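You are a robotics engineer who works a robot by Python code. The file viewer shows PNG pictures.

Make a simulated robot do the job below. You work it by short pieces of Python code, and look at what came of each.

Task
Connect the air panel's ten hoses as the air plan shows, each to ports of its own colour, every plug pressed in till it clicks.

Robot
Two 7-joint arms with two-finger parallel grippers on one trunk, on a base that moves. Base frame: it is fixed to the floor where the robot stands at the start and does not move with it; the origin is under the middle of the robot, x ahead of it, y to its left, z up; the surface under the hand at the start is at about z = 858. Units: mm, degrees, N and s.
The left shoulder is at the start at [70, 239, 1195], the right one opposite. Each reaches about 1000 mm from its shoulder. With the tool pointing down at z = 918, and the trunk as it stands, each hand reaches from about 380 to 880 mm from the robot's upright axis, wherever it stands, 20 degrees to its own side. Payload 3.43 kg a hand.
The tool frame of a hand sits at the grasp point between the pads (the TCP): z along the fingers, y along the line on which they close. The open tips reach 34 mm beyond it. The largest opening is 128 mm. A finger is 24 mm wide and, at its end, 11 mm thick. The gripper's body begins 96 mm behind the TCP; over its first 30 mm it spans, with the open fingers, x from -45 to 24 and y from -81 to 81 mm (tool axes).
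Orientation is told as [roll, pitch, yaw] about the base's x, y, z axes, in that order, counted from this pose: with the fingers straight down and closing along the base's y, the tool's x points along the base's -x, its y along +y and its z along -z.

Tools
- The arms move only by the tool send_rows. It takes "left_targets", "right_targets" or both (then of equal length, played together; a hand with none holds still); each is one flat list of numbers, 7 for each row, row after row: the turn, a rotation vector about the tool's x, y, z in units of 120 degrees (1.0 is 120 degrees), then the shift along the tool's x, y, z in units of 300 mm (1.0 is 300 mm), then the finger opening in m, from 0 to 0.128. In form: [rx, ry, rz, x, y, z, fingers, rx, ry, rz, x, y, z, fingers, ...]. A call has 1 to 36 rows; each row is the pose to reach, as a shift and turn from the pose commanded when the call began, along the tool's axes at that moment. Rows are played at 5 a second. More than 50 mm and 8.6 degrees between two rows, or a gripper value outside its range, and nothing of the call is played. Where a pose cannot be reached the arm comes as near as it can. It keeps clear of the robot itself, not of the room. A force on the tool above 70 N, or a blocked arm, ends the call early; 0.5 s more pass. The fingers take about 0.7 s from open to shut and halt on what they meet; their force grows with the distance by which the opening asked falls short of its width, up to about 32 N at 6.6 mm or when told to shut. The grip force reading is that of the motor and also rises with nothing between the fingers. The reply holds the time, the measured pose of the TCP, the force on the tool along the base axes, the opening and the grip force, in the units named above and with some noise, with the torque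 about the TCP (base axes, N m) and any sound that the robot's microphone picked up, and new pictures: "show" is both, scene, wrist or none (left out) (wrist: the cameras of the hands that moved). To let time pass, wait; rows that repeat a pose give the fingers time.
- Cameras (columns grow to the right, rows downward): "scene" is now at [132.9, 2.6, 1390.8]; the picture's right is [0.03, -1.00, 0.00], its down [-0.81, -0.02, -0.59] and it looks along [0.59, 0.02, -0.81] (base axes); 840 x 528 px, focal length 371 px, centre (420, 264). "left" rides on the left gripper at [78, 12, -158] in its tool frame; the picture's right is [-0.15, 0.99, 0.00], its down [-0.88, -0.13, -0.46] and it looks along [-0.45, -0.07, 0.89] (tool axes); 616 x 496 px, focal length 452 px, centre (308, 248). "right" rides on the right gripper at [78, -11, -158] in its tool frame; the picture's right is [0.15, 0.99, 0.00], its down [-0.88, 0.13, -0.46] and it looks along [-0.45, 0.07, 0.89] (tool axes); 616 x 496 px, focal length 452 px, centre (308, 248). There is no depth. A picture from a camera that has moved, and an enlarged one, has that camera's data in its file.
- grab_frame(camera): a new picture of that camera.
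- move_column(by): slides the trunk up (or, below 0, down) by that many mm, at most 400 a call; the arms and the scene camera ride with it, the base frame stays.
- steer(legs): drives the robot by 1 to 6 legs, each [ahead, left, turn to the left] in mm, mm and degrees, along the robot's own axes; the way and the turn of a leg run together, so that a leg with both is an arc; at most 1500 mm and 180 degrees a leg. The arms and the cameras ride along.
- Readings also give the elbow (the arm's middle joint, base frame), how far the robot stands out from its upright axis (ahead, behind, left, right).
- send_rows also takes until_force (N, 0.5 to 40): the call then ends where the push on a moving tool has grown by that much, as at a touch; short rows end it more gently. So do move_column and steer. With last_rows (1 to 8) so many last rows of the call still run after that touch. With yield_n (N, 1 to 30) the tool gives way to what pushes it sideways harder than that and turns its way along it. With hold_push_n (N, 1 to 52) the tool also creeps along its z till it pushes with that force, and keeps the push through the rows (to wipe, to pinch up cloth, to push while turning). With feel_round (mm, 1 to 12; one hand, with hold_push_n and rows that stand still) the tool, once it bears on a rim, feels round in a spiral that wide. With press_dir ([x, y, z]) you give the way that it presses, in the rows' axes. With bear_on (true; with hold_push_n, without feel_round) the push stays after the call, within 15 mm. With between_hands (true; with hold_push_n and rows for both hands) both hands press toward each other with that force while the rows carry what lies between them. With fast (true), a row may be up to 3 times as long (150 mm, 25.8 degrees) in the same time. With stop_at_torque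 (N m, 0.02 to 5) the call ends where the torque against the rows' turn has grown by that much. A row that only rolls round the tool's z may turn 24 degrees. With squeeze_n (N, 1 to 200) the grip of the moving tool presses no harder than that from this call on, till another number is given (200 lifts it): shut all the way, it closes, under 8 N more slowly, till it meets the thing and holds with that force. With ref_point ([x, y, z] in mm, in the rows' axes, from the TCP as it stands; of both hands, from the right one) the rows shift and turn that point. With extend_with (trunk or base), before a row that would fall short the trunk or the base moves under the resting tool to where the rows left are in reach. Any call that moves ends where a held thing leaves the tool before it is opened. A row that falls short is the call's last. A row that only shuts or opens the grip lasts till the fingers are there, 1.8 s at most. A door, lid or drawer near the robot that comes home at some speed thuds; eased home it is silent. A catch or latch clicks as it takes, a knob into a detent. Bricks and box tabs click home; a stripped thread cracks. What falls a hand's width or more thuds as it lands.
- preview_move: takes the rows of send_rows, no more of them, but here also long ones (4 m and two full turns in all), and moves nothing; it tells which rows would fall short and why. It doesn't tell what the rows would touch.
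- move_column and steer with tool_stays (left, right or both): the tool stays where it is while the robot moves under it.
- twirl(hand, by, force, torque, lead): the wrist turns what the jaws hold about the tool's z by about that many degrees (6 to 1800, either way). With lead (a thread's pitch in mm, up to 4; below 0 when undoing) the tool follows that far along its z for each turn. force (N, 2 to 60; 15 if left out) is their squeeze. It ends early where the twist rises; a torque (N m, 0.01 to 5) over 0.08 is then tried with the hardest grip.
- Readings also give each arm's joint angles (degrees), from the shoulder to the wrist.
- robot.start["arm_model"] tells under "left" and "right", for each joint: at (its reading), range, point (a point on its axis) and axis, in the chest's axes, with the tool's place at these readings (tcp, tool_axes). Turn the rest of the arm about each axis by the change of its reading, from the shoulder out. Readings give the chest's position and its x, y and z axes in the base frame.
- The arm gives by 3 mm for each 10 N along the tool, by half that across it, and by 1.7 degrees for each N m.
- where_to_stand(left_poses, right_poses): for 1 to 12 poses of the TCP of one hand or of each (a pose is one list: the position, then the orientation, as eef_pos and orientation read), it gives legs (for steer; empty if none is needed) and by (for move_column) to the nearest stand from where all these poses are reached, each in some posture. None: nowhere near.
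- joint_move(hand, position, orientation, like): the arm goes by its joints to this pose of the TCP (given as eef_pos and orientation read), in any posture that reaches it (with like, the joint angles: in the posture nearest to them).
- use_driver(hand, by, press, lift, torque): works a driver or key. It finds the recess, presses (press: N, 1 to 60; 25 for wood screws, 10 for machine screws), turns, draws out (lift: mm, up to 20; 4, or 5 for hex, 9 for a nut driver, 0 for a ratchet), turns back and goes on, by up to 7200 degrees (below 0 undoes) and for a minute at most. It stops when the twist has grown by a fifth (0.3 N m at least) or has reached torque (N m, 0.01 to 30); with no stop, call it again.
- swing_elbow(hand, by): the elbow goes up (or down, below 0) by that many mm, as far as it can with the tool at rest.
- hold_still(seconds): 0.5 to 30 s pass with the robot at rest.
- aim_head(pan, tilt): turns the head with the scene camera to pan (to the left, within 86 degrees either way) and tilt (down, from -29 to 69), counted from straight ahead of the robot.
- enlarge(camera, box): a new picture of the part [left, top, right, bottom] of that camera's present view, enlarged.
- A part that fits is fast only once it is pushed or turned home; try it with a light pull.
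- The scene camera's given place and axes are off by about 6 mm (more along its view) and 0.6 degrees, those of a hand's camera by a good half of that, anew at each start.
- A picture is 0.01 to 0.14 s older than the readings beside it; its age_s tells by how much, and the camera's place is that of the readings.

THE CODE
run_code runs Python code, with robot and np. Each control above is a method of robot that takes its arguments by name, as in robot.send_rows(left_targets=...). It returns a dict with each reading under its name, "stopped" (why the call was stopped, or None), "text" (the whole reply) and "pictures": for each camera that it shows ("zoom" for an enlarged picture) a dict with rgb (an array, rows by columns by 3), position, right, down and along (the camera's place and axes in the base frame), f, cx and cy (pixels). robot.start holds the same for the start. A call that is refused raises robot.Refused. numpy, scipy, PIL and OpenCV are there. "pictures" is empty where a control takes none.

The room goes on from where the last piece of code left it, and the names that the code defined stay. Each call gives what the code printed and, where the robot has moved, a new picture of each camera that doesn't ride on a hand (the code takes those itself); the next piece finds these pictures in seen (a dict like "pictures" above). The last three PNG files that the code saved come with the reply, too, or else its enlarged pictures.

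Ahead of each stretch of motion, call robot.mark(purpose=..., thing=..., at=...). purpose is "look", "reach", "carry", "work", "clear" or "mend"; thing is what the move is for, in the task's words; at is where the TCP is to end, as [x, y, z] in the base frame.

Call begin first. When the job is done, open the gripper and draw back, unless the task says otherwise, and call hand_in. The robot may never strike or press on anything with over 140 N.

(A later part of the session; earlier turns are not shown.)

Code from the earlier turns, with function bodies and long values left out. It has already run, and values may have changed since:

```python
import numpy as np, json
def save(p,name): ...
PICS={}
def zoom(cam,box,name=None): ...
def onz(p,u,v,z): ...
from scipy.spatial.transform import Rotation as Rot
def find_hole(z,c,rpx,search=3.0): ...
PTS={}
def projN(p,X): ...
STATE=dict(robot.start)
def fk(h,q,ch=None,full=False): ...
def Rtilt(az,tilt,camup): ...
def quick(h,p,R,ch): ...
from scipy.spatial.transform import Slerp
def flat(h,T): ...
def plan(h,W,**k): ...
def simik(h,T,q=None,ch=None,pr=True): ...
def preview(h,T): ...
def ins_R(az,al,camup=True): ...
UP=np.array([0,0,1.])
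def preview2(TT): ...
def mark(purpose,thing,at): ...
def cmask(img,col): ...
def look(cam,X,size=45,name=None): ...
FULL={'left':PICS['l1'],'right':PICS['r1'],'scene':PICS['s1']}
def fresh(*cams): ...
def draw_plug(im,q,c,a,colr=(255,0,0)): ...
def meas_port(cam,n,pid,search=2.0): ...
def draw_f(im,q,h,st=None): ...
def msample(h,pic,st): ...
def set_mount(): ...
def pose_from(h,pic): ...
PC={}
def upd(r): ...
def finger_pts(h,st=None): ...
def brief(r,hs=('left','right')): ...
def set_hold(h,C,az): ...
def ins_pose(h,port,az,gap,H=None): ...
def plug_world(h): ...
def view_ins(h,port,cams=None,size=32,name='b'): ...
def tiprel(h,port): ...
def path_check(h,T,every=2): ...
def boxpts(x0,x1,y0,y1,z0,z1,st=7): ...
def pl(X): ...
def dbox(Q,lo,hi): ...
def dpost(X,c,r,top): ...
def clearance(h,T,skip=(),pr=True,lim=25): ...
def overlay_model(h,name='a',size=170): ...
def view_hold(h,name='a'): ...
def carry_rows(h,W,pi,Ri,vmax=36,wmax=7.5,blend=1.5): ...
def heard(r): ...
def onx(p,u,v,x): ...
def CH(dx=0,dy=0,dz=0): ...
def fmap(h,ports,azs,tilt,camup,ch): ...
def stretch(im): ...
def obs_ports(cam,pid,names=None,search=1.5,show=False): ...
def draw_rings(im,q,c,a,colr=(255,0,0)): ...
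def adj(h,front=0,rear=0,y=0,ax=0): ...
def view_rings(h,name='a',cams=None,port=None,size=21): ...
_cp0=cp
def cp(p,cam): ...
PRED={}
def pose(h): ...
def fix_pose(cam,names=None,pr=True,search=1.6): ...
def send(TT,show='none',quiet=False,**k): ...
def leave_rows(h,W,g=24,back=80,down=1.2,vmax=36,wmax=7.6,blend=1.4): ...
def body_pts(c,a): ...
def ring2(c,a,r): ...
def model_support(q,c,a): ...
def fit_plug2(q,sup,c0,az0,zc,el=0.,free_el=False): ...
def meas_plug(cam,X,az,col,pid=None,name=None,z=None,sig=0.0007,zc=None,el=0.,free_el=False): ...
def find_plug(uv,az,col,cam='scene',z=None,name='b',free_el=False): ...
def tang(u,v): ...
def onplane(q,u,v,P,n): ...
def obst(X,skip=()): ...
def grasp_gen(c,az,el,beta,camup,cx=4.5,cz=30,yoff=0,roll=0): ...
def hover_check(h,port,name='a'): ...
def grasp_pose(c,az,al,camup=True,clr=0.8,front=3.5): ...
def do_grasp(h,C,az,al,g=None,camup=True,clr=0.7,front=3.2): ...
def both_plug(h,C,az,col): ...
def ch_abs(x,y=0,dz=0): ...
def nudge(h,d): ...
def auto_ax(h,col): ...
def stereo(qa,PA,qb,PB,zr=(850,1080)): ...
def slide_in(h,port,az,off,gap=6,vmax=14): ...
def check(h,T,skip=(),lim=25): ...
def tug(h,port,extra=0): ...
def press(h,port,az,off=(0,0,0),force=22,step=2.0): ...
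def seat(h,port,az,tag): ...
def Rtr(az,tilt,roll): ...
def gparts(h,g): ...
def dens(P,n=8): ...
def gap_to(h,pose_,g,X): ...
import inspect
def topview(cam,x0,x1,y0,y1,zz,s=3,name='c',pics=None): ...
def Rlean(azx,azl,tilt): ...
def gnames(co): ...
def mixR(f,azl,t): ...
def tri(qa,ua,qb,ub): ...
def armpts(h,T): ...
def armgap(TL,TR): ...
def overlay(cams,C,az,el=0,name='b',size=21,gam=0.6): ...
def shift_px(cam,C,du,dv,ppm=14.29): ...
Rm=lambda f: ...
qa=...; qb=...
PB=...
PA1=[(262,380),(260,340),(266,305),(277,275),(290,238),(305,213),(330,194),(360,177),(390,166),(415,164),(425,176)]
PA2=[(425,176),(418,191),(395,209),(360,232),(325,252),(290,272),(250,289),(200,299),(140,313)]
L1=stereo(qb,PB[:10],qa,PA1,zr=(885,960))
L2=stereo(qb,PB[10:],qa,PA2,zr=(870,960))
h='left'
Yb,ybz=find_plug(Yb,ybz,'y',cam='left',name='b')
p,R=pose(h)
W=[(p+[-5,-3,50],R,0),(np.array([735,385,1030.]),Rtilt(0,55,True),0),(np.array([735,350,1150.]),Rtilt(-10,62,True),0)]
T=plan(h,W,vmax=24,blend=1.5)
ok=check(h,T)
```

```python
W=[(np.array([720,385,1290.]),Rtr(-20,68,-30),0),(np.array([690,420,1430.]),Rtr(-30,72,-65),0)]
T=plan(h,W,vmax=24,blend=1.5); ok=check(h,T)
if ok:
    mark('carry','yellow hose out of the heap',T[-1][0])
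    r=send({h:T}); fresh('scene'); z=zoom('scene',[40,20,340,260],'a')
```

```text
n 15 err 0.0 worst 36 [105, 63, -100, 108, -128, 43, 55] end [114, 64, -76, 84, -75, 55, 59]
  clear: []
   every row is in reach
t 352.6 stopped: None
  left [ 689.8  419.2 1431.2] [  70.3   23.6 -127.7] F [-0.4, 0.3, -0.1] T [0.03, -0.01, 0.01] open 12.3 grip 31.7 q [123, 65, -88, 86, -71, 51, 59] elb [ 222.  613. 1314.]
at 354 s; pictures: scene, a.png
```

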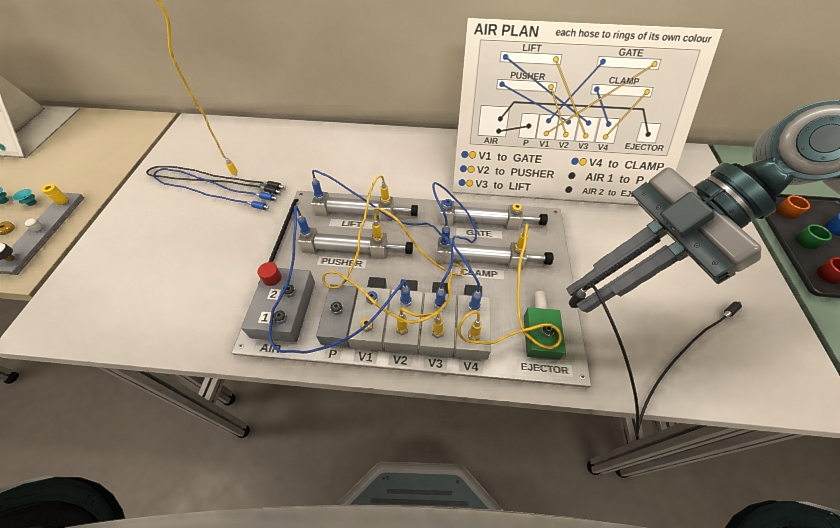

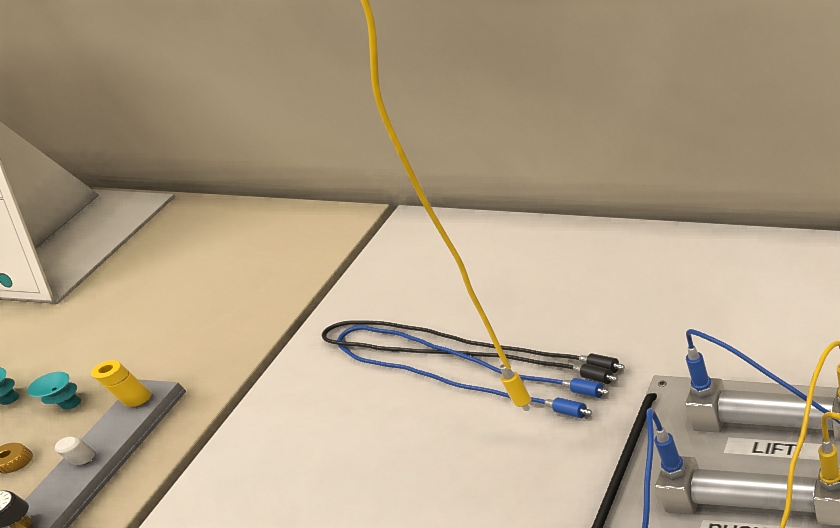

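```python
PORT='V1y'; AZI=-110
pi,Ri=ins_pose(h,PORT,AZI,58); pi=pi+[4,14,0]
W1=[(np.array([600,425,1440.]),Rtr(-38,72,-80),0),(np.array([535,420,1425.]),Rtr(-48,72,-95),0),(np.array([515,405,1370.]),Rtr(-55,70,-105),0)]
W2=[(np.array([455,345,1230.]),Rtr(-75,62,-135),0),(np.array([395,230,1090.]),Rtr(-100,48,-168),0),(pi,Ri,0)]
T=plan(h,W1+W2,vmax=32,wmax=7.0,blend=2.0,ease=3); ok=check(h,T,skip=(PORT,)); print(ok)
fresh('scene'); z=zoom('scene',[300,250,450,345],'a')
```

```text
n 26 err 0.0 worst 10 [94, 57, -99, 134, -66, 53, 137] end [94, 57, -99, 134, -66, 53, 137]
  clear: []
   every row is in reach
True
at 359 s; pictures: scene, a.png
```

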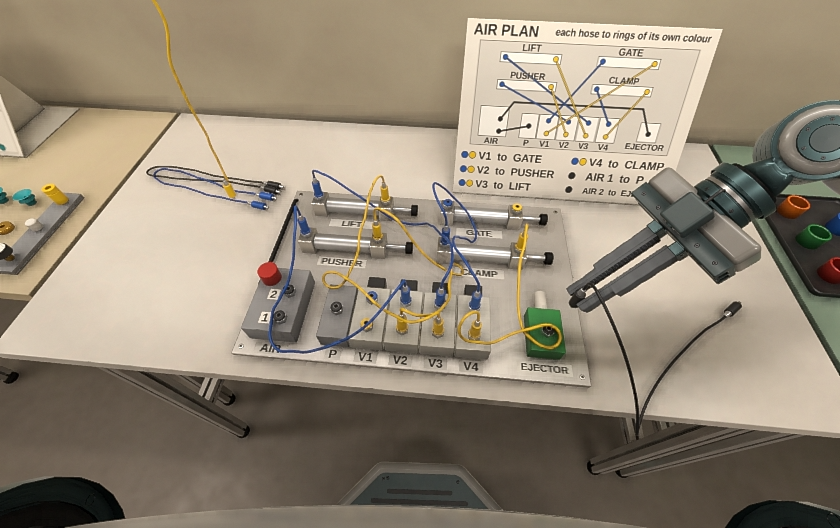

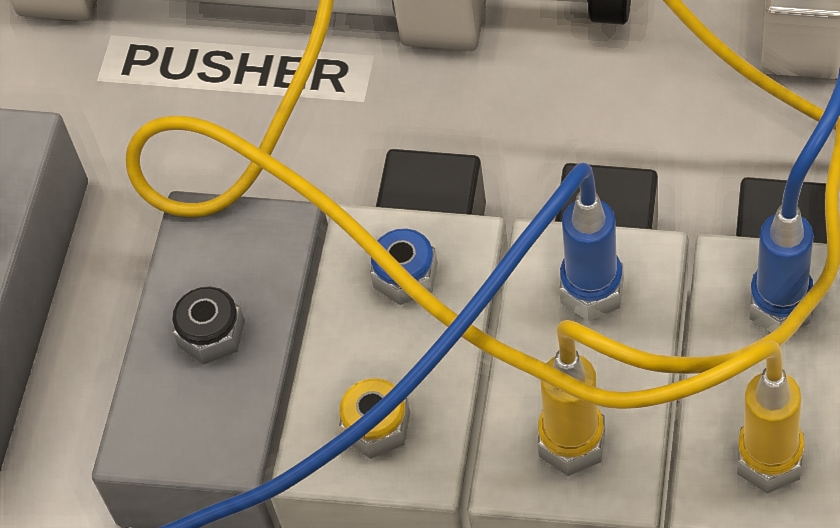

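```python
T=plan(h,W1+W2,vmax=30,wmax=7.0,blend=2.0,ease=4)
mark('carry','yellow hose plug to V1 yellow port',ins_pose(h,PORT,AZI,6)[0])
r=send({h:T}); fresh('scene'); fix_pose('scene',pr=False); fix_pose(h); print(tiprel(h,PORT))
za=look(h,PTS[PORT]+[12,0,25],62,'a'); zb=look('scene',PTS[PORT]+[12,10,25],62,'b'); qa=cp(za,h); qb=cp(zb,'scene')
```

```text
t 365.8 stopped: None
  left [ 360.1  123.1 1000.1] [  -0.2  -39.8 -110.1] F [0.6, -0.1, -0.6] T [0.0, 0.01, 0.0] open 12.3 grip 31.7 q [105, 56, -112, 135, -62, 46, 133] elb [ 304.  578. 1258.]
fix left [ 0.5  0.9 -0.9] [0.01, -0.01, 0.0] ['V1y', 'P'] res 0.6
[ 3.4 16.7 55.8]
at 366 s; pictures: scene, a.png, b.png
```

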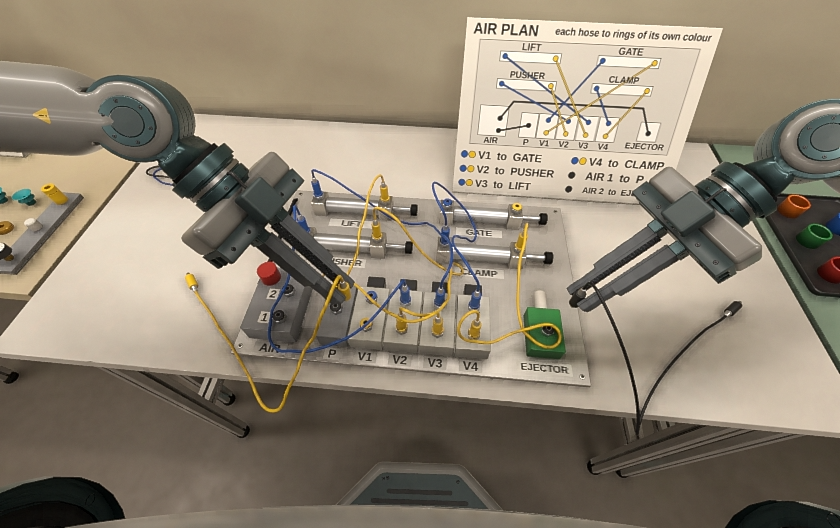

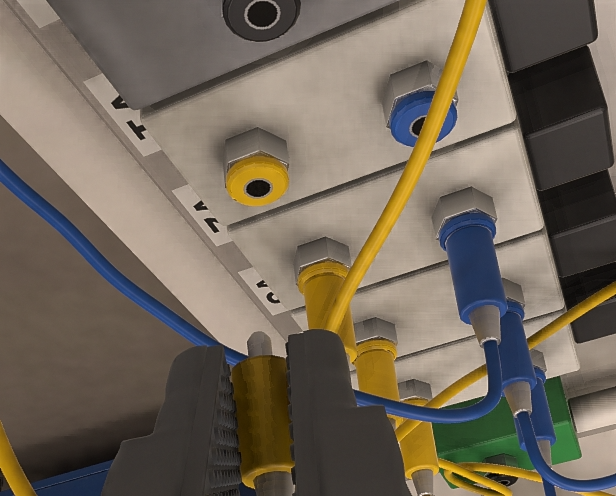

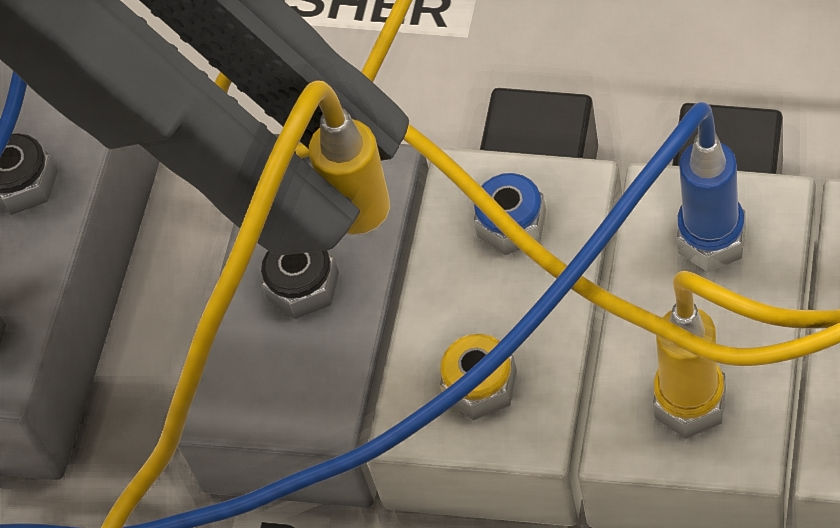

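```python
PBb=[(700,110),(660,160),(620,212),(580,264),(540,312),(500,355),(460,392),(420,420),(370,451),(320,473),(260,497),(200,515)]
PAb=[(490,345),(495,385),(488,405),(460,414),(420,415),(380,405),(350,395),(290,374),(235,356),(200,340),(160,314),(120,284),(90,252),(60,222),(20,188),(0,172)]
HB3=stereo(qb,PBb,qa,PAb,zr=(890,990))
PBy=[(410,135),(450,168),(490,205),(530,245),(570,278),(620,308)]
PAy=[(475,0),(455,70),(435,125),(412,175),(385,225),(355,278),(335,320),(325,345)]
HY1=stereo(qb,PBy,qa,PAy,zr=(890,990))
print((HB3-PTS['V1y']).round(0).tolist()); print((HY1-PTS['V1y']).round(0).tolist())
```

```text
(700, 110) [386.9  29.8 956.1] miss px 3.1
(660, 160) [372.2  38.  957.5] miss px 0.5
(620, 212) [360.3  46.4 954.1] miss px 0.6
(580, 264) [349.6  54.9 949. ] miss px 0.4
(540, 312) [339.7  63.4 944.3] miss px 1.1
(500, 355) [330.6  71.7 940.9] miss px 0.7
(460, 392) [323.4  80.3 936.6] miss px 1.1
(420, 420) [318.5  89.2 932. ] miss px 0.5
(370, 451) [313.3 100.5 926.4] miss px 0.3
(320, 473) [310.4 112.4 920.1] miss px 0.8
(260, 497) [306.6 126.3 914.7] miss px 0.7
(200, 515) [302.1 139.2 914.3] miss px 25.2
(410, 135) [396.4 102.4 926.8] miss px 0.1
(450, 168) [386.6  91.3 927.9] miss px 0.3
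(490, 205) [375.7  80.2 929.4] miss px 0.4
(530, 245) [362.8  69.  933.5] miss px 0.3
(570, 278) [353.1  58.6 935.9] miss px 0.1
(620, 308) [351.6  47.6 924.7] miss px 0.1
[[39.0, -54.0, 55.0], [24.0, -46.0, 56.0], [12.0, -38.0, 53.0], [1.0, -29.0, 48.0], [-8.0, -21.0, 43.0], [-18.0, -12.0, 39.0], [-25.0, -4.0, 35.0], [-30.0, 5.0, 31.0], [-35.0, 17.0, 25.0], [-38.0, 28.0, 19.0], [-42.0, 42.0, 13.0], [-46.0, 55.0, 13.0]]
[[48.0, 18.0, 25.0], [38.0, 7.0, 26.0], [28.0, -4.0, 28.0], [15.0, -15.0, 32.0], [5.0, -25.0, 34.0], [3.0, -36.0, 23.0]]
at 366 s; pictures: none, as the robot has not moved
```

```python
T=slide_in(h,PORT,AZI,(-1,8),gap=6); HX=dens(np.vstack([HB3[:-1]])); HY=dens(HY1[:-1])
print([ (gap_to(h,t[:2],12.5,HX)['fing'],gap_to(h,t[:2],12.5,HY)['fing']) for t in T+[ins_pose(h,PORT,AZI,-9)+(0,)]])
ok=check(h,T,skip=(PORT,))
if ok:
    mark('carry','yellow hose plug to V1 yellow port',T[-1][0])
    r=send({h:T}); hover_check(h,PORT)
```

```text
[(44.1, 39.2), (32.8, 29.8), (22.3, 20.4), (12.9, 12.7), (9.4, 5.8), (9.1, 3.0), (9.1, 3.0), (15.7, 7.7)]
n 7 err 0.0 worst 9 [100, 55, -109, 135, -67, 46, 136] end [93, 54, -107, 134, -73, 45, 138]
  clear: [(21.4, 'fing', 'V1b', 6), (23.5, 'fing', 'archV2y', 5)]
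   every row is in reach
t 367.5 stopped: None
  left [356.8 107.2 950.2] [   0.2  -39.5 -110. ] F [0.6, 0.4, -0.2] T [-0.03, 0.0, -0.01] open 12.3 grip 32.3 q [100, 53, -116, 135, -73, 40, 137] elb [ 328.  561. 1238.]
fix left [ 0.5  0.3 -0.4] [0.0, -0.0, 0.0] ['V1b', 'V1y', 'P'] res 0.2
tip - port [0.6 0.2 6.3]
px/mm 14.285714285714286
at 367 s; pictures: scene, a.png
```

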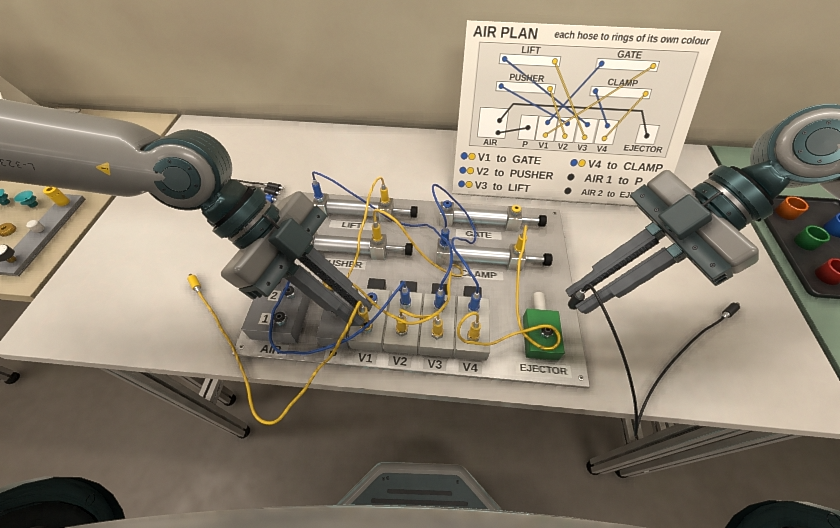

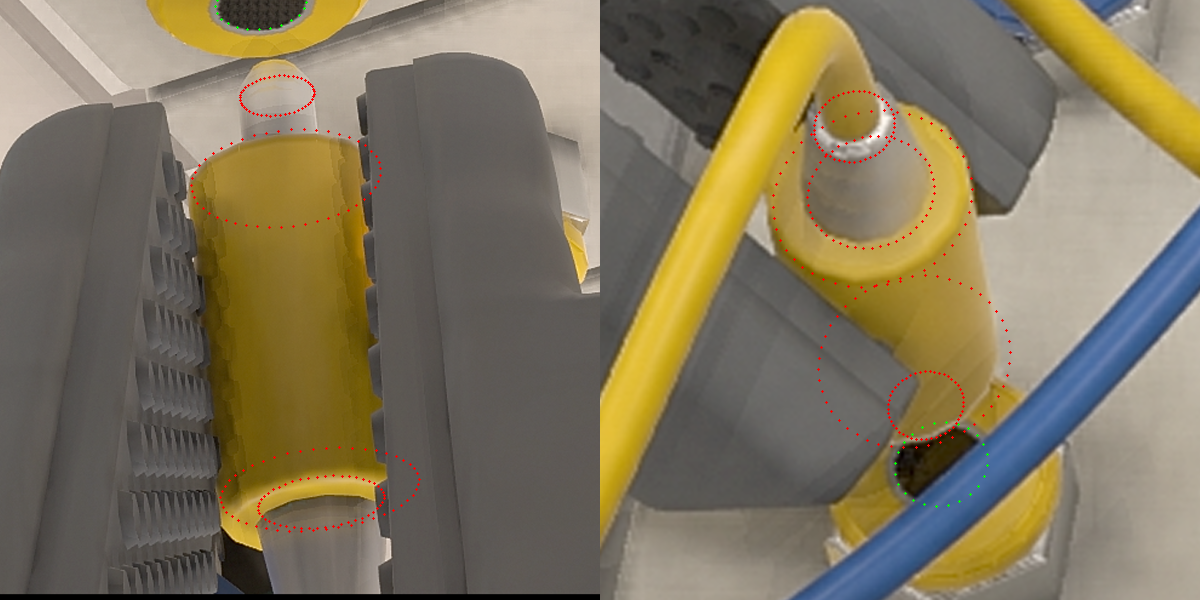

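```python
adj(h,front=0.7,rear=0.2,ax=-0.4)
mark('work','yellow hose plug into V1 yellow port',ins_pose(h,PORT,AZI,-9)[0])
ok=seat(h,PORT,AZI,'Y3b'); print(ok)
fresh('scene'); fix_pose('scene',pr=False)
Ya,yaz=find_plug((192,282),50,'y',name='b'); z=zoom('scene',[150,230,420,430],'a')
```

```text
t 370.8 stopped: stopped in row 14 (left hand): the force on the tool changed by as much as was asked; the commanded pose now lies on the row's line, as far along as the tool got
  left [355.8 106.3 932.7] [  -0.   -41.6 -110.2] F [-0.3, -1.6, 2.3] T [-0.13, 0.05, 0.02] open 12.3 grip 31.5 q [96, 53, -116, 134, -72, 38, 133] elb [ 330.  565. 1219.]
  >> heard: snap
tip - port [-1.4 -1.4 -9.4] ['heard: snap']
tug: mean force [3.14, -3.08, -6.07] rise 0.3 []
True
plug scene [439.3 391.9 856.1] az 40.2 res 0.21 el 0.0
at 372 s; pictures: scene, b.png, a.png
```

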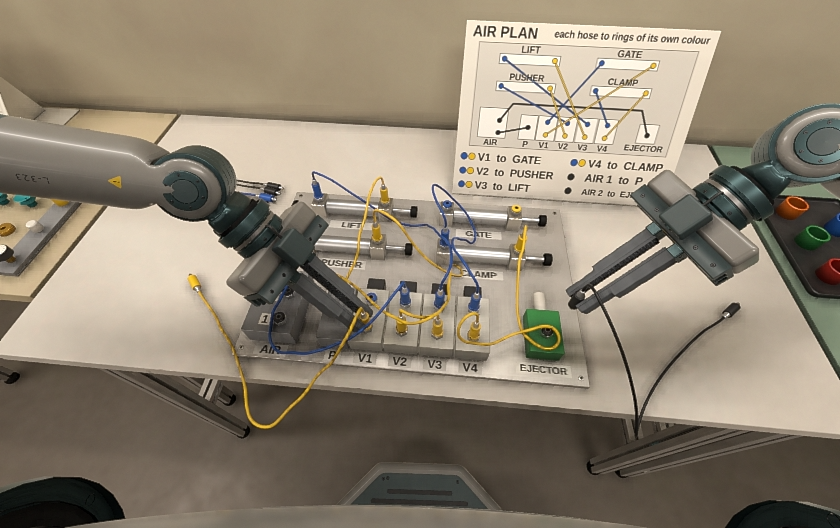

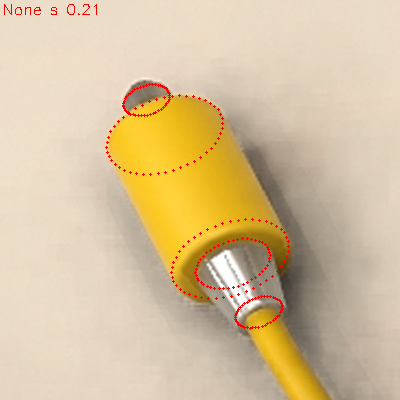

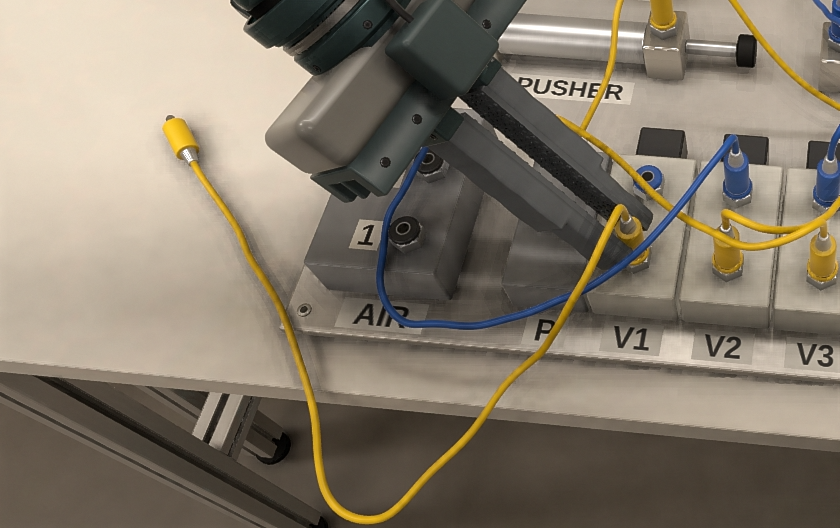

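```python
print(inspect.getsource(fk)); print(STATE['chest position'],STATE['robot x, y, heading'])
def chest(dx=0,dy=0,dz=0): return (np.array(STATE['chest position'])+[dx,dy,dz],np.array(STATE['chest axes']).T)
for dx in (0,-60,-120):
  for al,cu in ((50,True),(45,True),(38,True),(45,False)):
    pg_,Rg_,ct,at=grasp_pose(Ya,yaz,al,cu)
    b=quick('left',pg_+[-dx,0,0],Rg_,None); H_=dict(c=ct,a=at); out=[]
    if b is None: print(dx,al,cu,None); continue
    for azi in (-30,-60,-90,-110):
        pi_,Ri_=ins_pose('left','GATEy',azi,0,H_); b2=quick('left',pi_+[-dx,0,0],Ri_,None); out.append((azi,None if b2 is None else (round(b2[0]),int(b2[1][1]),int(b2[1][6]))))
    print(dx,al,cu,round(b[0]),b[1].round().astype(int).tolist(),out)
```

```text
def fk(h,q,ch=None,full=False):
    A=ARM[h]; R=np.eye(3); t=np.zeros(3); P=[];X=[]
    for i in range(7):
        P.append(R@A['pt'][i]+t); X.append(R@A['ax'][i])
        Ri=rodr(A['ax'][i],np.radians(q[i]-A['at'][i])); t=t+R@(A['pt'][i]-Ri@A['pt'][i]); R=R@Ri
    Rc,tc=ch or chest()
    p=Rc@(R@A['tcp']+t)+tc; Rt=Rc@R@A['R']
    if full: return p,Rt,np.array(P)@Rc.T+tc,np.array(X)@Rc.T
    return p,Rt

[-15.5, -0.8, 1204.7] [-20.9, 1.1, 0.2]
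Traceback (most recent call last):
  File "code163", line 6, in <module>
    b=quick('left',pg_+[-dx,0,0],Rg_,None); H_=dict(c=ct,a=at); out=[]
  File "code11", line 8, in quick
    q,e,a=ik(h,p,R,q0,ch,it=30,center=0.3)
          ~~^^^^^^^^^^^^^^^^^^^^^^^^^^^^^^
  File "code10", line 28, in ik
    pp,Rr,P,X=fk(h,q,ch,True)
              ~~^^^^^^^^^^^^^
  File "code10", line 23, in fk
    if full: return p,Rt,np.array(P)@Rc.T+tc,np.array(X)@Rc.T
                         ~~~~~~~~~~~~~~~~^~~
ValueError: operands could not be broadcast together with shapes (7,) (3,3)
at 372 s; pictures: none, as the robot has not moved
```

```python
def chest(dx=0,dy=0,dz=0): return (np.array(STATE['chest axes']).T,np.array(STATE['chest position'])+[dx,dy,dz])
print(fk('left',np.array(STATE['left_joint angles']))[0],pose('left')[0])
for dx in (0,-60,-120):
  for al,cu in ((50,True),(45,True),(38,True),(45,False)):
    pg_,Rg_,ct,at=grasp_pose(Ya,yaz,al,cu)
    b=quick('left',pg_,Rg_,chest(dx)); H_=dict(c=ct,a=at); out=[]
    if b is None: print(dx,al,cu,None); continue
    for azi in (-30,-60,-90,-110):
        pi_,Ri_=ins_pose('left','GATEy',azi,0,H_); b2=quick('left',pi_,Ri_,chest(dx)); out.append((azi,None if b2 is None else (round(b2[0]),int(b2[1][1]),int(b2[1][6]))))
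    print(dx,al,cu,round(b[0]),b[1].round().astype(int).tolist(),out)
```

```text
[352.8 105.8 936. ] [356.1 106.4 933.4]
0 50 True None
0 45 True None
0 38 True None
0 45 False None
-60 50 True 6 [81, 56, -116, 138, -158, 105, 129] [(-30, (30, 7, -106)), (-60, (23, 14, -149)), (-90, (27, 12, 144)), (-110, (29, 5, 113))]
-60 45 True 6 [81, 58, -112, 138, -152, 101, 126] [(-30, (23, 8, -100)), (-60, (28, 16, -144)), (-90, (31, 14, 140)), (-110, (30, 6, 109))]
-60 38 True 8 [80, 61, -106, 136, -144, 96, 120] [(-30, (13, 7, -88)), (-60, (32, 18, -140)), (-90, (40, 16, 130)), (-110, (31, 7, 103))]
-60 45 False 6 [86, 57, -118, 138, -151, 99, -51] [(-30, (23, 8, 78)), (-60, (39, 16, 23)), (-90, (37, 13, -35)), (-110, (29, 5, -66))]
-120 50 True 9 [83, 53, -115, 129, -155, 98, 125] [(-30, (29, 6, -115)), (-60, (9, 10, -162)), (-90, (30, 7, 131)), (-110, (17, -5, 97))]
-120 45 True 15 [84, 55, -112, 128, -149, 95, 122] [(-30, (26, 7, -111)), (-60, (15, 12, -157)), (-90, (32, 9, 127)), (-110, (17, -5, 93))]
-120 38 True 18 [79, 58, -101, 126, -142, 92, 114] [(-30, (16, 7, -96)), (-60, (25, 14, -146)), (-90, (34, 11, 119)), (-110, (16, -7, 87))]
-120 45 False 16 [88, 54, -117, 128, -148, 93, -56] [(-30, (24, 7, 64)), (-60, (37, 13, 12)), (-90, (31, 7, -47)), (-110, (17, -6, -84))]
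at 372 s; pictures: none, as the robot has not moved
```

```python
p,R=pose(h); pg,Rg,_,_=grasp_pose(Ya,yaz,47,True)
sl=Slerp([0,1],Rot.from_matrix([R,Rg])); Rm=lambda f: sl(f).as_matrix()
W=[(np.array([400,230,1030.]),Rm(0.2),24),(np.array([425,320,1030.]),Rm(0.45),25)]
T=leave_rows(h,W,g=21,back=80); ok=check(h,T,skip=(PORT,)); print(ok)
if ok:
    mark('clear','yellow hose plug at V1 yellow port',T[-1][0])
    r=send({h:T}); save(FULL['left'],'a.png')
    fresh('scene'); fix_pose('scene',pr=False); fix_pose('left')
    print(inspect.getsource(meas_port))
```

```text
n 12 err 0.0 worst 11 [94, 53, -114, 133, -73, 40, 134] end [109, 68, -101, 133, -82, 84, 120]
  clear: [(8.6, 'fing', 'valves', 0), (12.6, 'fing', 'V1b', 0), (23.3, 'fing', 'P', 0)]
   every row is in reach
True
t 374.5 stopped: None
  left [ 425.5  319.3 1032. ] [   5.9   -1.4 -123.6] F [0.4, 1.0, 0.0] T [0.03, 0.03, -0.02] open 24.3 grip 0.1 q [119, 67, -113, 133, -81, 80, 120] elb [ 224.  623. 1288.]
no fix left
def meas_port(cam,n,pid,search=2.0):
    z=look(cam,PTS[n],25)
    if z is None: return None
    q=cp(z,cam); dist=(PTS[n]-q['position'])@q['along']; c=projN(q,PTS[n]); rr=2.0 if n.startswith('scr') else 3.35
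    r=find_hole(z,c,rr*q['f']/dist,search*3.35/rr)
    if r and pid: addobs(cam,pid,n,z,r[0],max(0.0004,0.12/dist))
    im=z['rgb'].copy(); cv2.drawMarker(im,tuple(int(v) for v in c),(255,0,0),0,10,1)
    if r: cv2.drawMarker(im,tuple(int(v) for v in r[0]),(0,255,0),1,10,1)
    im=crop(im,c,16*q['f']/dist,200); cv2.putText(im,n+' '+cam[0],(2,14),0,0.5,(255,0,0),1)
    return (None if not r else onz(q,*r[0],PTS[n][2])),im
at 375 s; pictures: scene, a.png
```

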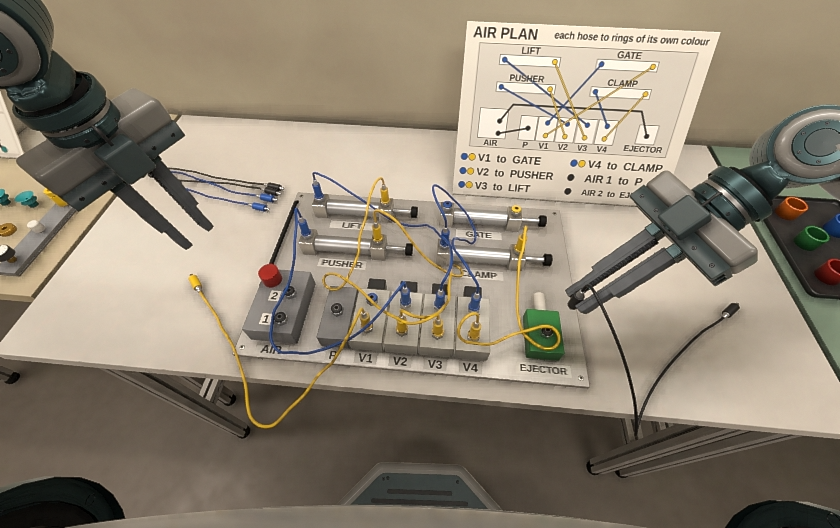

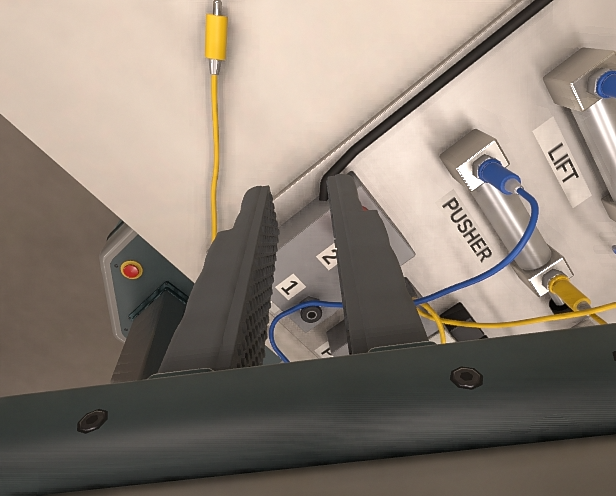

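```python
def hole_ray(cam,n,search=3):
    z=look(cam,PTS[n],25); q=cp(z,cam); dist=(PTS[n]-q['position'])@q['along']
    r=find_hole(z,projN(q,PTS[n]),3.35*q['f']/dist,search)
    return (q,r[0]) if r else None
a=hole_ray('left','A1'); b=hole_ray('scene','A1'); c=hole_ray('scene','A2')
print(a is not None,b is not None,c is not None)
if a and b:
    X,e=tri(a[0],a[1],b[0],b[1]); print('A1',X,e,PTS['A1'])
    print('A1 on scene ray',onz(b[0],*b[1],X[2]), 'A2', None if not c else onz(c[0],*c[1],X[2]))
HR={'A1':[a,b],'A2':[c]}
mark('reach','yellow hose plug',pg)
r=upd(robot.steer(legs=[[-100,0,0]],tool_stays='both')); PRED.clear(); brief(r); print(STATE['robot x, y, heading'],STATE['chest position'])
```

```text
True True True
A1 [354.  211.1 906.5] 0.7294957939250037 [354.2 210.8 906.7]
A1 on scene ray [354.3 210.9 906.5] A2 [399.1 207.7 906.5]
t 377.3 stopped: None
  left [ 425.3  318.7 1031.8] [   5.8   -1.4 -123.7] F [-0.2, 0.5, 0.3] T [0.0, -0.03, -0.01] open 24.3 grip 0.1 q [115, 58, -113, 116, -80, 78, 110] elb [ 180.  589. 1299.]
  right [ 362.7 -218.5  990.7] [  0.1 -45.1 111.8] F [0.1, -0.8, -0.1] T [0.02, 0.02, 0.01] open 12.5 grip 32.3 q [84, 62, -90, 111, -51, 69, 107] elb [ 174. -606. 1182.]
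[-122.8, -0.7, -0.3] [-117.7, 0.4, 1204.0]
at 377 s; pictures: scene, 1787_zoom.png, 1788_zoom.png, 1789_zoom.png
```

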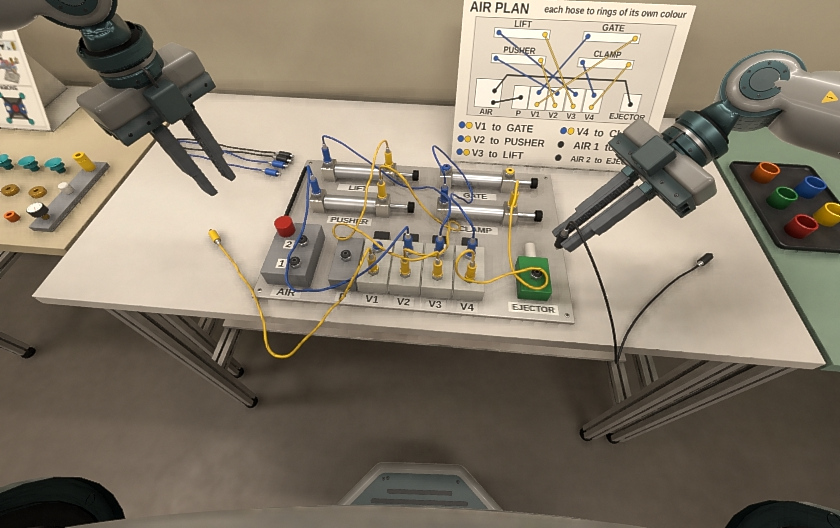

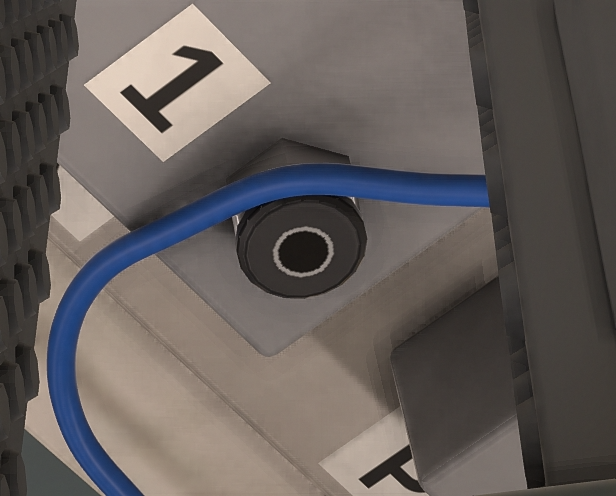

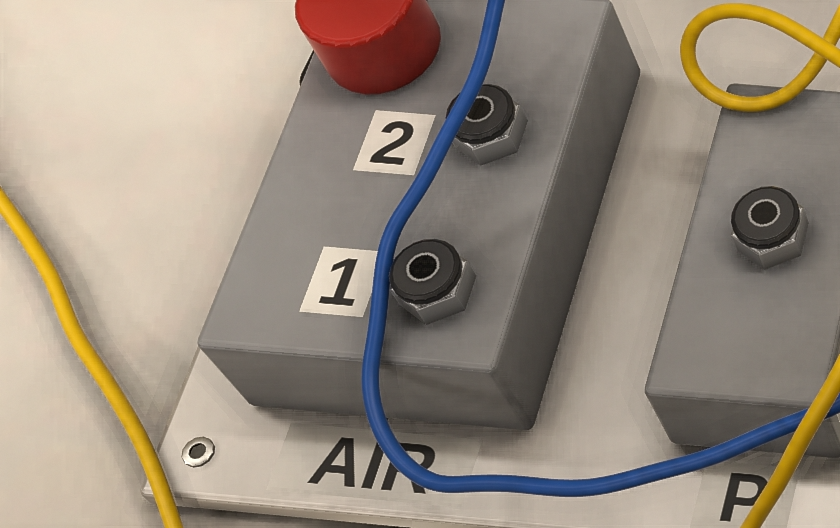

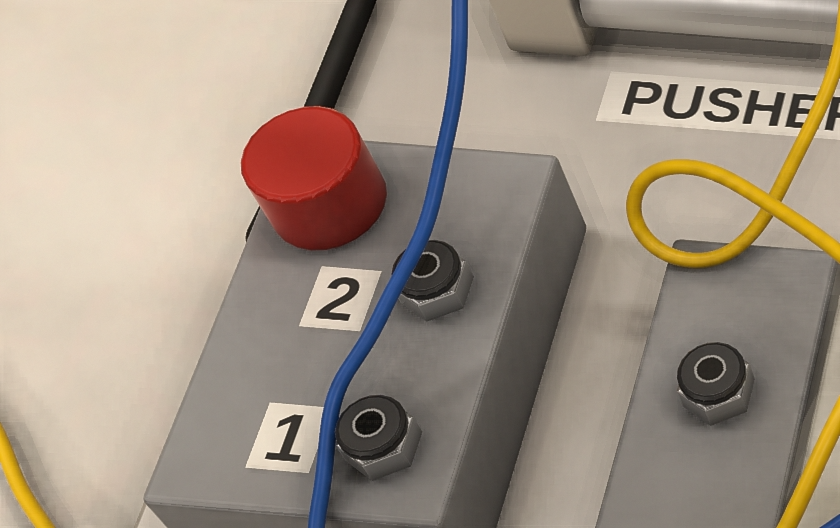

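```python
ZA_OK=True
fresh('scene'); fix_pose('scene')
Ya,yaz=find_plug(Ya,yaz,'y',name='b')
for al in (43,46,50):
    pg,Rg,_,_=grasp_pose(Ya,yaz,al,True); print(al); clearance(h,[(pg,Rg,25)],lim=40)
ALY=46
pg,Rg,_,_=grasp_pose(Ya,yaz,ALY,True); p,R=pose(h)
sl=Slerp([0,1],Rot.from_matrix([R,Rg])); Rm=lambda f: sl(f).as_matrix()
T=plan(h,[(pg+UP*75+[2,-8,0],Rm(0.8),25),(pg+UP*32,Rg,25)],vmax=30,blend=1.2); ok=check(h,T); print(ok)
if ok:
    mark('reach','yellow hose plug',pg)
    r=send({h:T}); Ya,yaz=find_plug(Ya,yaz,'y',cam=h,name='b')
```

```text
fix scene [ 0.  -0.1 -0. ] [0.01, 0.0, -0.01] 10 res 0.5
plug scene [439.4 392.  856.1] az 39.8 res 0.22 el -0.0
43
  clear: [(1.0, 'fing', 'table', 0), (24.0, 'body', 'knob', 0)]
46
  clear: [(1.0, 'fing', 'table', 0), (20.9, 'body', 'knob', 0), (39.0, 'body', 'air', 0)]
50
  clear: [(1.0, 'fing', 'table', 0), (18.9, 'body', 'knob', 0), (31.0, 'body', 'air', 0)]
n 9 err 0.0 worst 10 [97, 55, -122, 134, -143, 94, 127] end [94, 55, -121, 134, -146, 96, 127]
  clear: []
   every row is in reach
True
t 379.7 stopped: None
  left [423.8 380.3 915.2] [   0.1   46.1 -140. ] F [0.3, -0.1, -0.6] T [-0.01, 0.02, -0.01] open 24.3 grip 0.1 q [100, 53, -128, 135, -145, 94, 131] elb [ 226.  565. 1234.]
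plug left [438.5 392.1 856.1] az 40.0 res 0.26 el 0.0
at 380 s; pictures: scene, b.png
```

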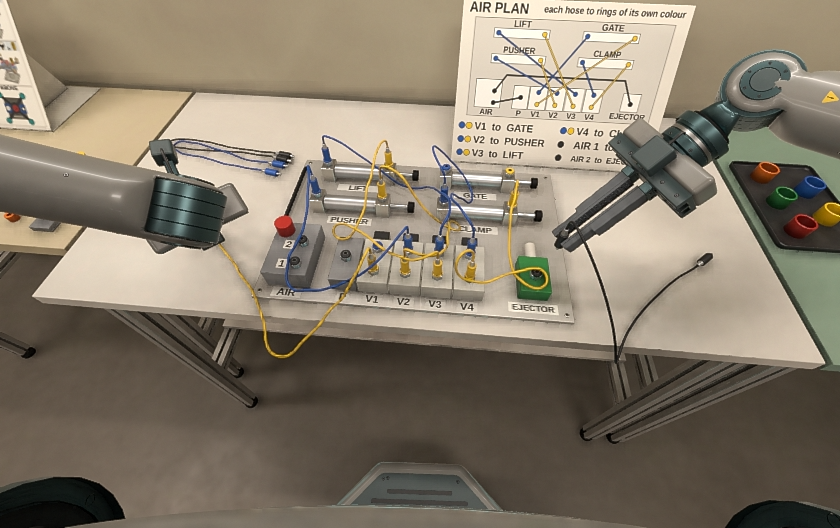

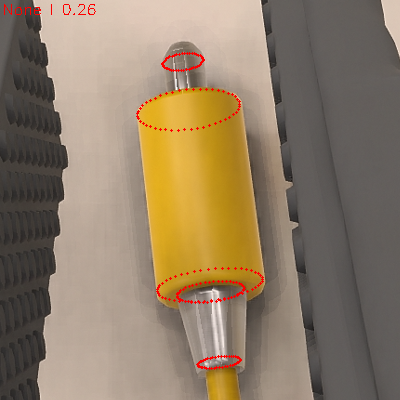

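```python
ALY=49
mark('reach','yellow hose plug',grasp_pose(Ya,yaz,ALY,True)[0])
r=do_grasp(h,Ya,yaz,ALY,camup=True)
auto_ax(h,'y'); view_rings(h,'b',cams=[h])
PORT='GATEy'
for AZI in (-70,-85,-100):
    pi,Ri=ins_pose(h,PORT,AZI,8); p,R=pose(h)
    sl=Slerp([0,1],Rot.from_matrix([R,Ri])); Rm=lambda f: sl(f).as_matrix()
    W=[(p+[3,0,60],Rm(0.05),0),(np.array([440,350,1110.]),Rm(0.35),0),(np.array([455,170,1270.]),Rm(0.7),0),(np.array([490,-30,1250.]),Rm(0.92),0),(np.array([570,-130,1090.]),Ri,0),(pi+UP*18,Ri,0)]
    T=carry_rows(h,W,pi,Ri,vmax=38,blend=2.0); print(AZI); ok=check(h,T+[ins_pose(h,PORT,AZI,-14)+(0,)],skip=(PORT,),lim=45); print(ok)
pr_,Rr_=pose('right'); print(armgap(T,[(pr_,Rr_,0)]))
```

```text
t 381.6 stopped: None
  left [423.5 379.1 881.2] [   0.3   49.2 -139.6] F [0.7, 1.3, 2.3] T [0.06, -0.02, 0.0] open 12.4 grip 32.1 q [94, 50, -130, 133, -152, 96, 136] elb [ 244.  551. 1207.]
target [423.3 379.3 881.4] [   0.   49. -140.]
hold [-6.15, 0.0, 31.56] angle 40.8
axial offset 1.10 [1.1 1.1 1.1 1.1 0.9]
px/mm 14.285714285714286
-70
n 32 err 0.0 worst 10 [82, 59, -96, 134, -141, 103, 120] end [106, 3, -134, 80, -36, 13, 149]
  clear: [(7.0, 'fing', 'GATEblk', 31), (8.5, 'fing', 'GATEcyl', 31), (9.7, 'fing', 'table', 0), (22.4, 'fing', 'GATErod', 31), (22.8, 'body', 'knob', 0), (29.2, 'cam', 'archPUSHy', 31), (30.9, 'body', 'archCLAMPb', 31), (32.7, 'cam', 'archCLAMPb', 31), (34.4, 'fing', 'archCLAMPy', 31)]
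   every row is in reach
True
-85
n 32 err 0.0 worst 10 [82, 59, -95, 134, -140, 103, 119] end [85, 11, -97, 69, -68, 45, 143]
  clear: [(7.0, 'fing', 'GATEblk', 31), (9.0, 'fing', 'GATEcyl', 31), (9.7, 'fing', 'table', 0), (21.3, 'body', 'archCLAMPb', 31), (22.4, 'cam', 'archLIFTy', 31), (22.8, 'body', 'knob', 0), (24.8, 'fing', 'GATErod', 31), (41.5, 'fing', 'plate', 31), (41.9, 'fing', 'archCLAMPy', 31)]
   every row is in reach
True
-100
n 32 err 0.0 worst 10 [82, 59, -95, 134, -140, 103, 117] end [84, 5, -95, 54, -55, 59, 116]
  clear: [(7.0, 'fing', 'GATEblk', 31), (9.0, 'fing', 'GATEcyl', 31), (9.7, 'fing', 'table', 0), (22.9, 'body', 'knob', 0), (24.9, 'cam', 'archLIFTy', 31), (25.1, 'fing', 'GATErod', 31), (25.4, 'body', 'archCLAMPb', 31), (41.5, 'fing', 'plate', 31), (42.7, 'body', 'air', 0)]
   every row is in reach
True
[476, 478, 478, 478, 478, 478, 478, 478, 478, 478, 478, 478, 469, 451, 426, 398, 369, 340, 313, 288, 265, 247, 233, 224, 220, 223, 228, 235, 237, 239, 240]
at 382 s; pictures: scene, b.png
```

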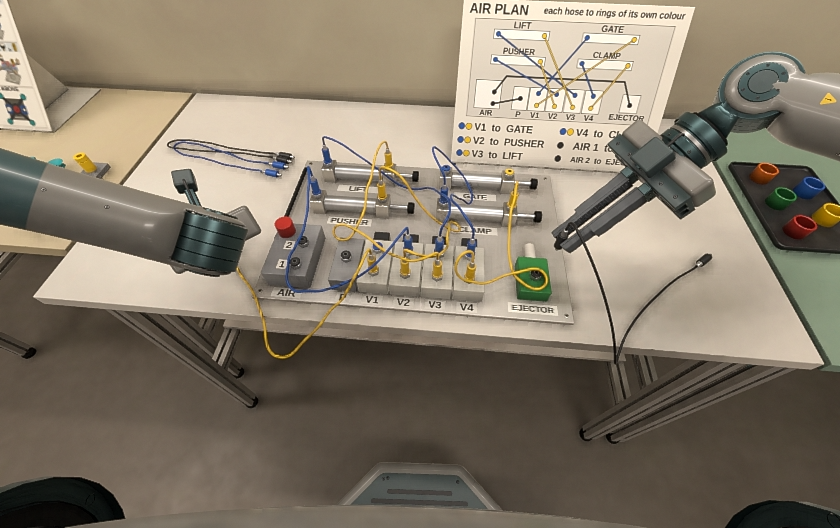

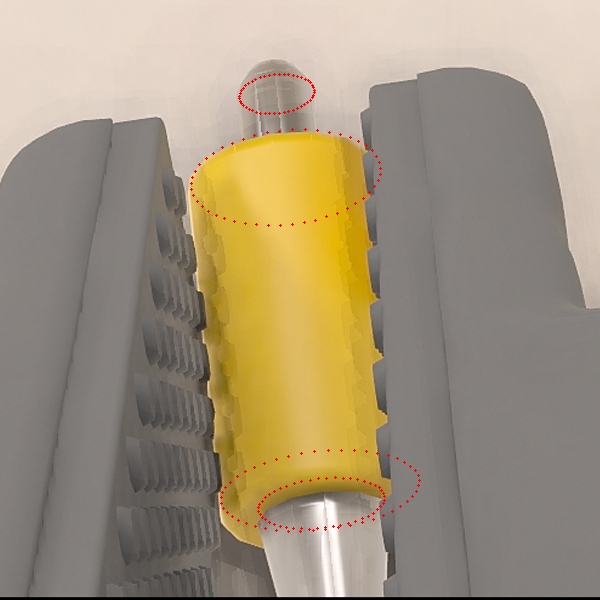

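```python
fresh('scene'); print(tri(_cp0(PICS['b'],'scene'),(437,179.5),cp(FULL['scene'],'scene'),(436,147)))
AZI=-88
pi,Ri=ins_pose(h,PORT,AZI,9); p,R=pose(h)
sl=Slerp([0,1],Rot.from_matrix([R,Ri])); Rm=lambda f: sl(f).as_matrix()
W=[(p+[3,0,60],Rm(0.05),0),(np.array([440,350,1110.]),Rm(0.35),0),(np.array([455,170,1270.]),Rm(0.7),0),(np.array([490,-30,1250.]),Rm(0.92),0),(np.array([570,-130,1090.]),Ri,0),(pi+UP*18,Ri,0)]
T=carry_rows(h,W,pi,Ri,vmax=36,blend=2.0); ok=check(h,T,skip=(PORT,))
if ok:
    mark('carry','yellow hose plug to GATE yellow port',pi)
    r=send({h:T}); hover_check(h,PORT); z=zoom('scene',[320,120,600,300],'b')
```

```text
(array([ 164.2,    8.6, 1282.1]), np.float64(27.036292969845))
n 32 err 0.0 worst 10 [82, 59, -96, 134, -141, 103, 118] end [85, 10, -93, 67, -67, 50, 139]
  clear: [(9.4, 'fing', 'table', 0), (22.6, 'body', 'knob', 0)]
   every row is in reach
t 389.1 stopped: None
  left [ 585.4 -137.3  952.2] [ -0.6 -40.6 -87.7] F [0.0, 0.2, 0.3] T [0.04, 0.01, 0.02] open 12.4 grip 31.8 q [88, 10, -98, 69, -63, 48, 139] elb [ 375.  282. 1187.]
fix left [ 0.9  0.1 -0. ] [0.0, -0.01, 0.01] ['GATEy', 'scrFR'] res 0.5
tip - port [ 0.6 -0.2  6. ]
px/mm 14.285714285714286
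at 389 s; pictures: scene, a.png, b.png
```

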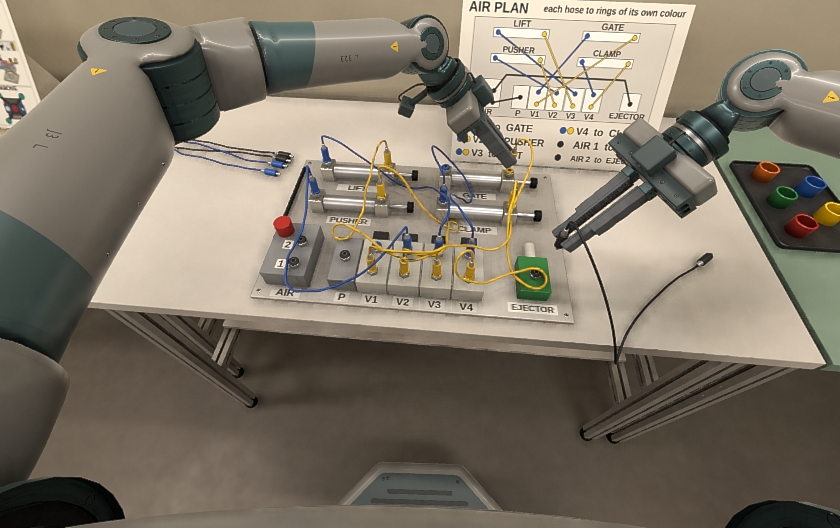

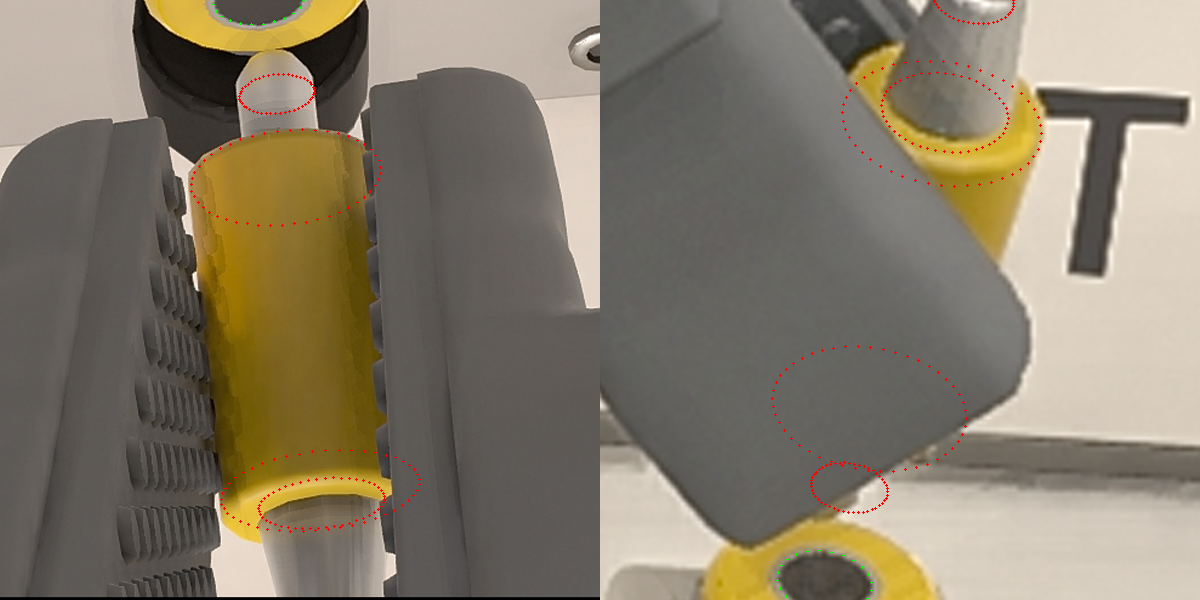

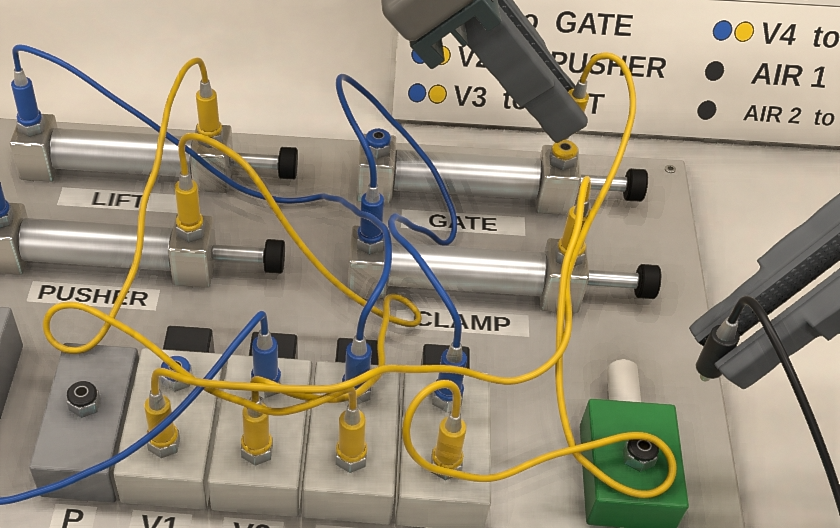

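```python
adj(h,front=0.4,rear=0.2,ax=-0.5)
mark('work','yellow hose plug into GATE yellow port',ins_pose(h,PORT,AZI,-9)[0])
ok=seat(h,PORT,AZI,'Y3a'); print(ok)
fresh('scene'); fix_pose('scene',pr=False)
z=zoom('scene',[160,110,320,210],'a')
topview('scene',560,800,260,620,853,s=2.5,name='b');
```

```text
t 393.0 stopped: stopped in row 16 (left hand): the force on the tool changed by as much as was asked; the commanded pose now lies on the row's line, as far along as the tool got
  left [ 584.5 -138.2  936.7] [ -0.  -42.5 -88. ] F [-1.1, 0.5, 3.9] T [-0.13, 0.09, -0.06] open 12.4 grip 31.8 q [86, 11, -98, 69, -63, 45, 137] elb [ 373.  288. 1171.]
  >> heard: snap
tip - port [-0.8 -2.1 -8.2] ['heard: snap']
tug: mean force [2.24, -2.32, -0.76] rise -0.1 []
True
at 394 s; pictures: scene, a.png, b.png
```

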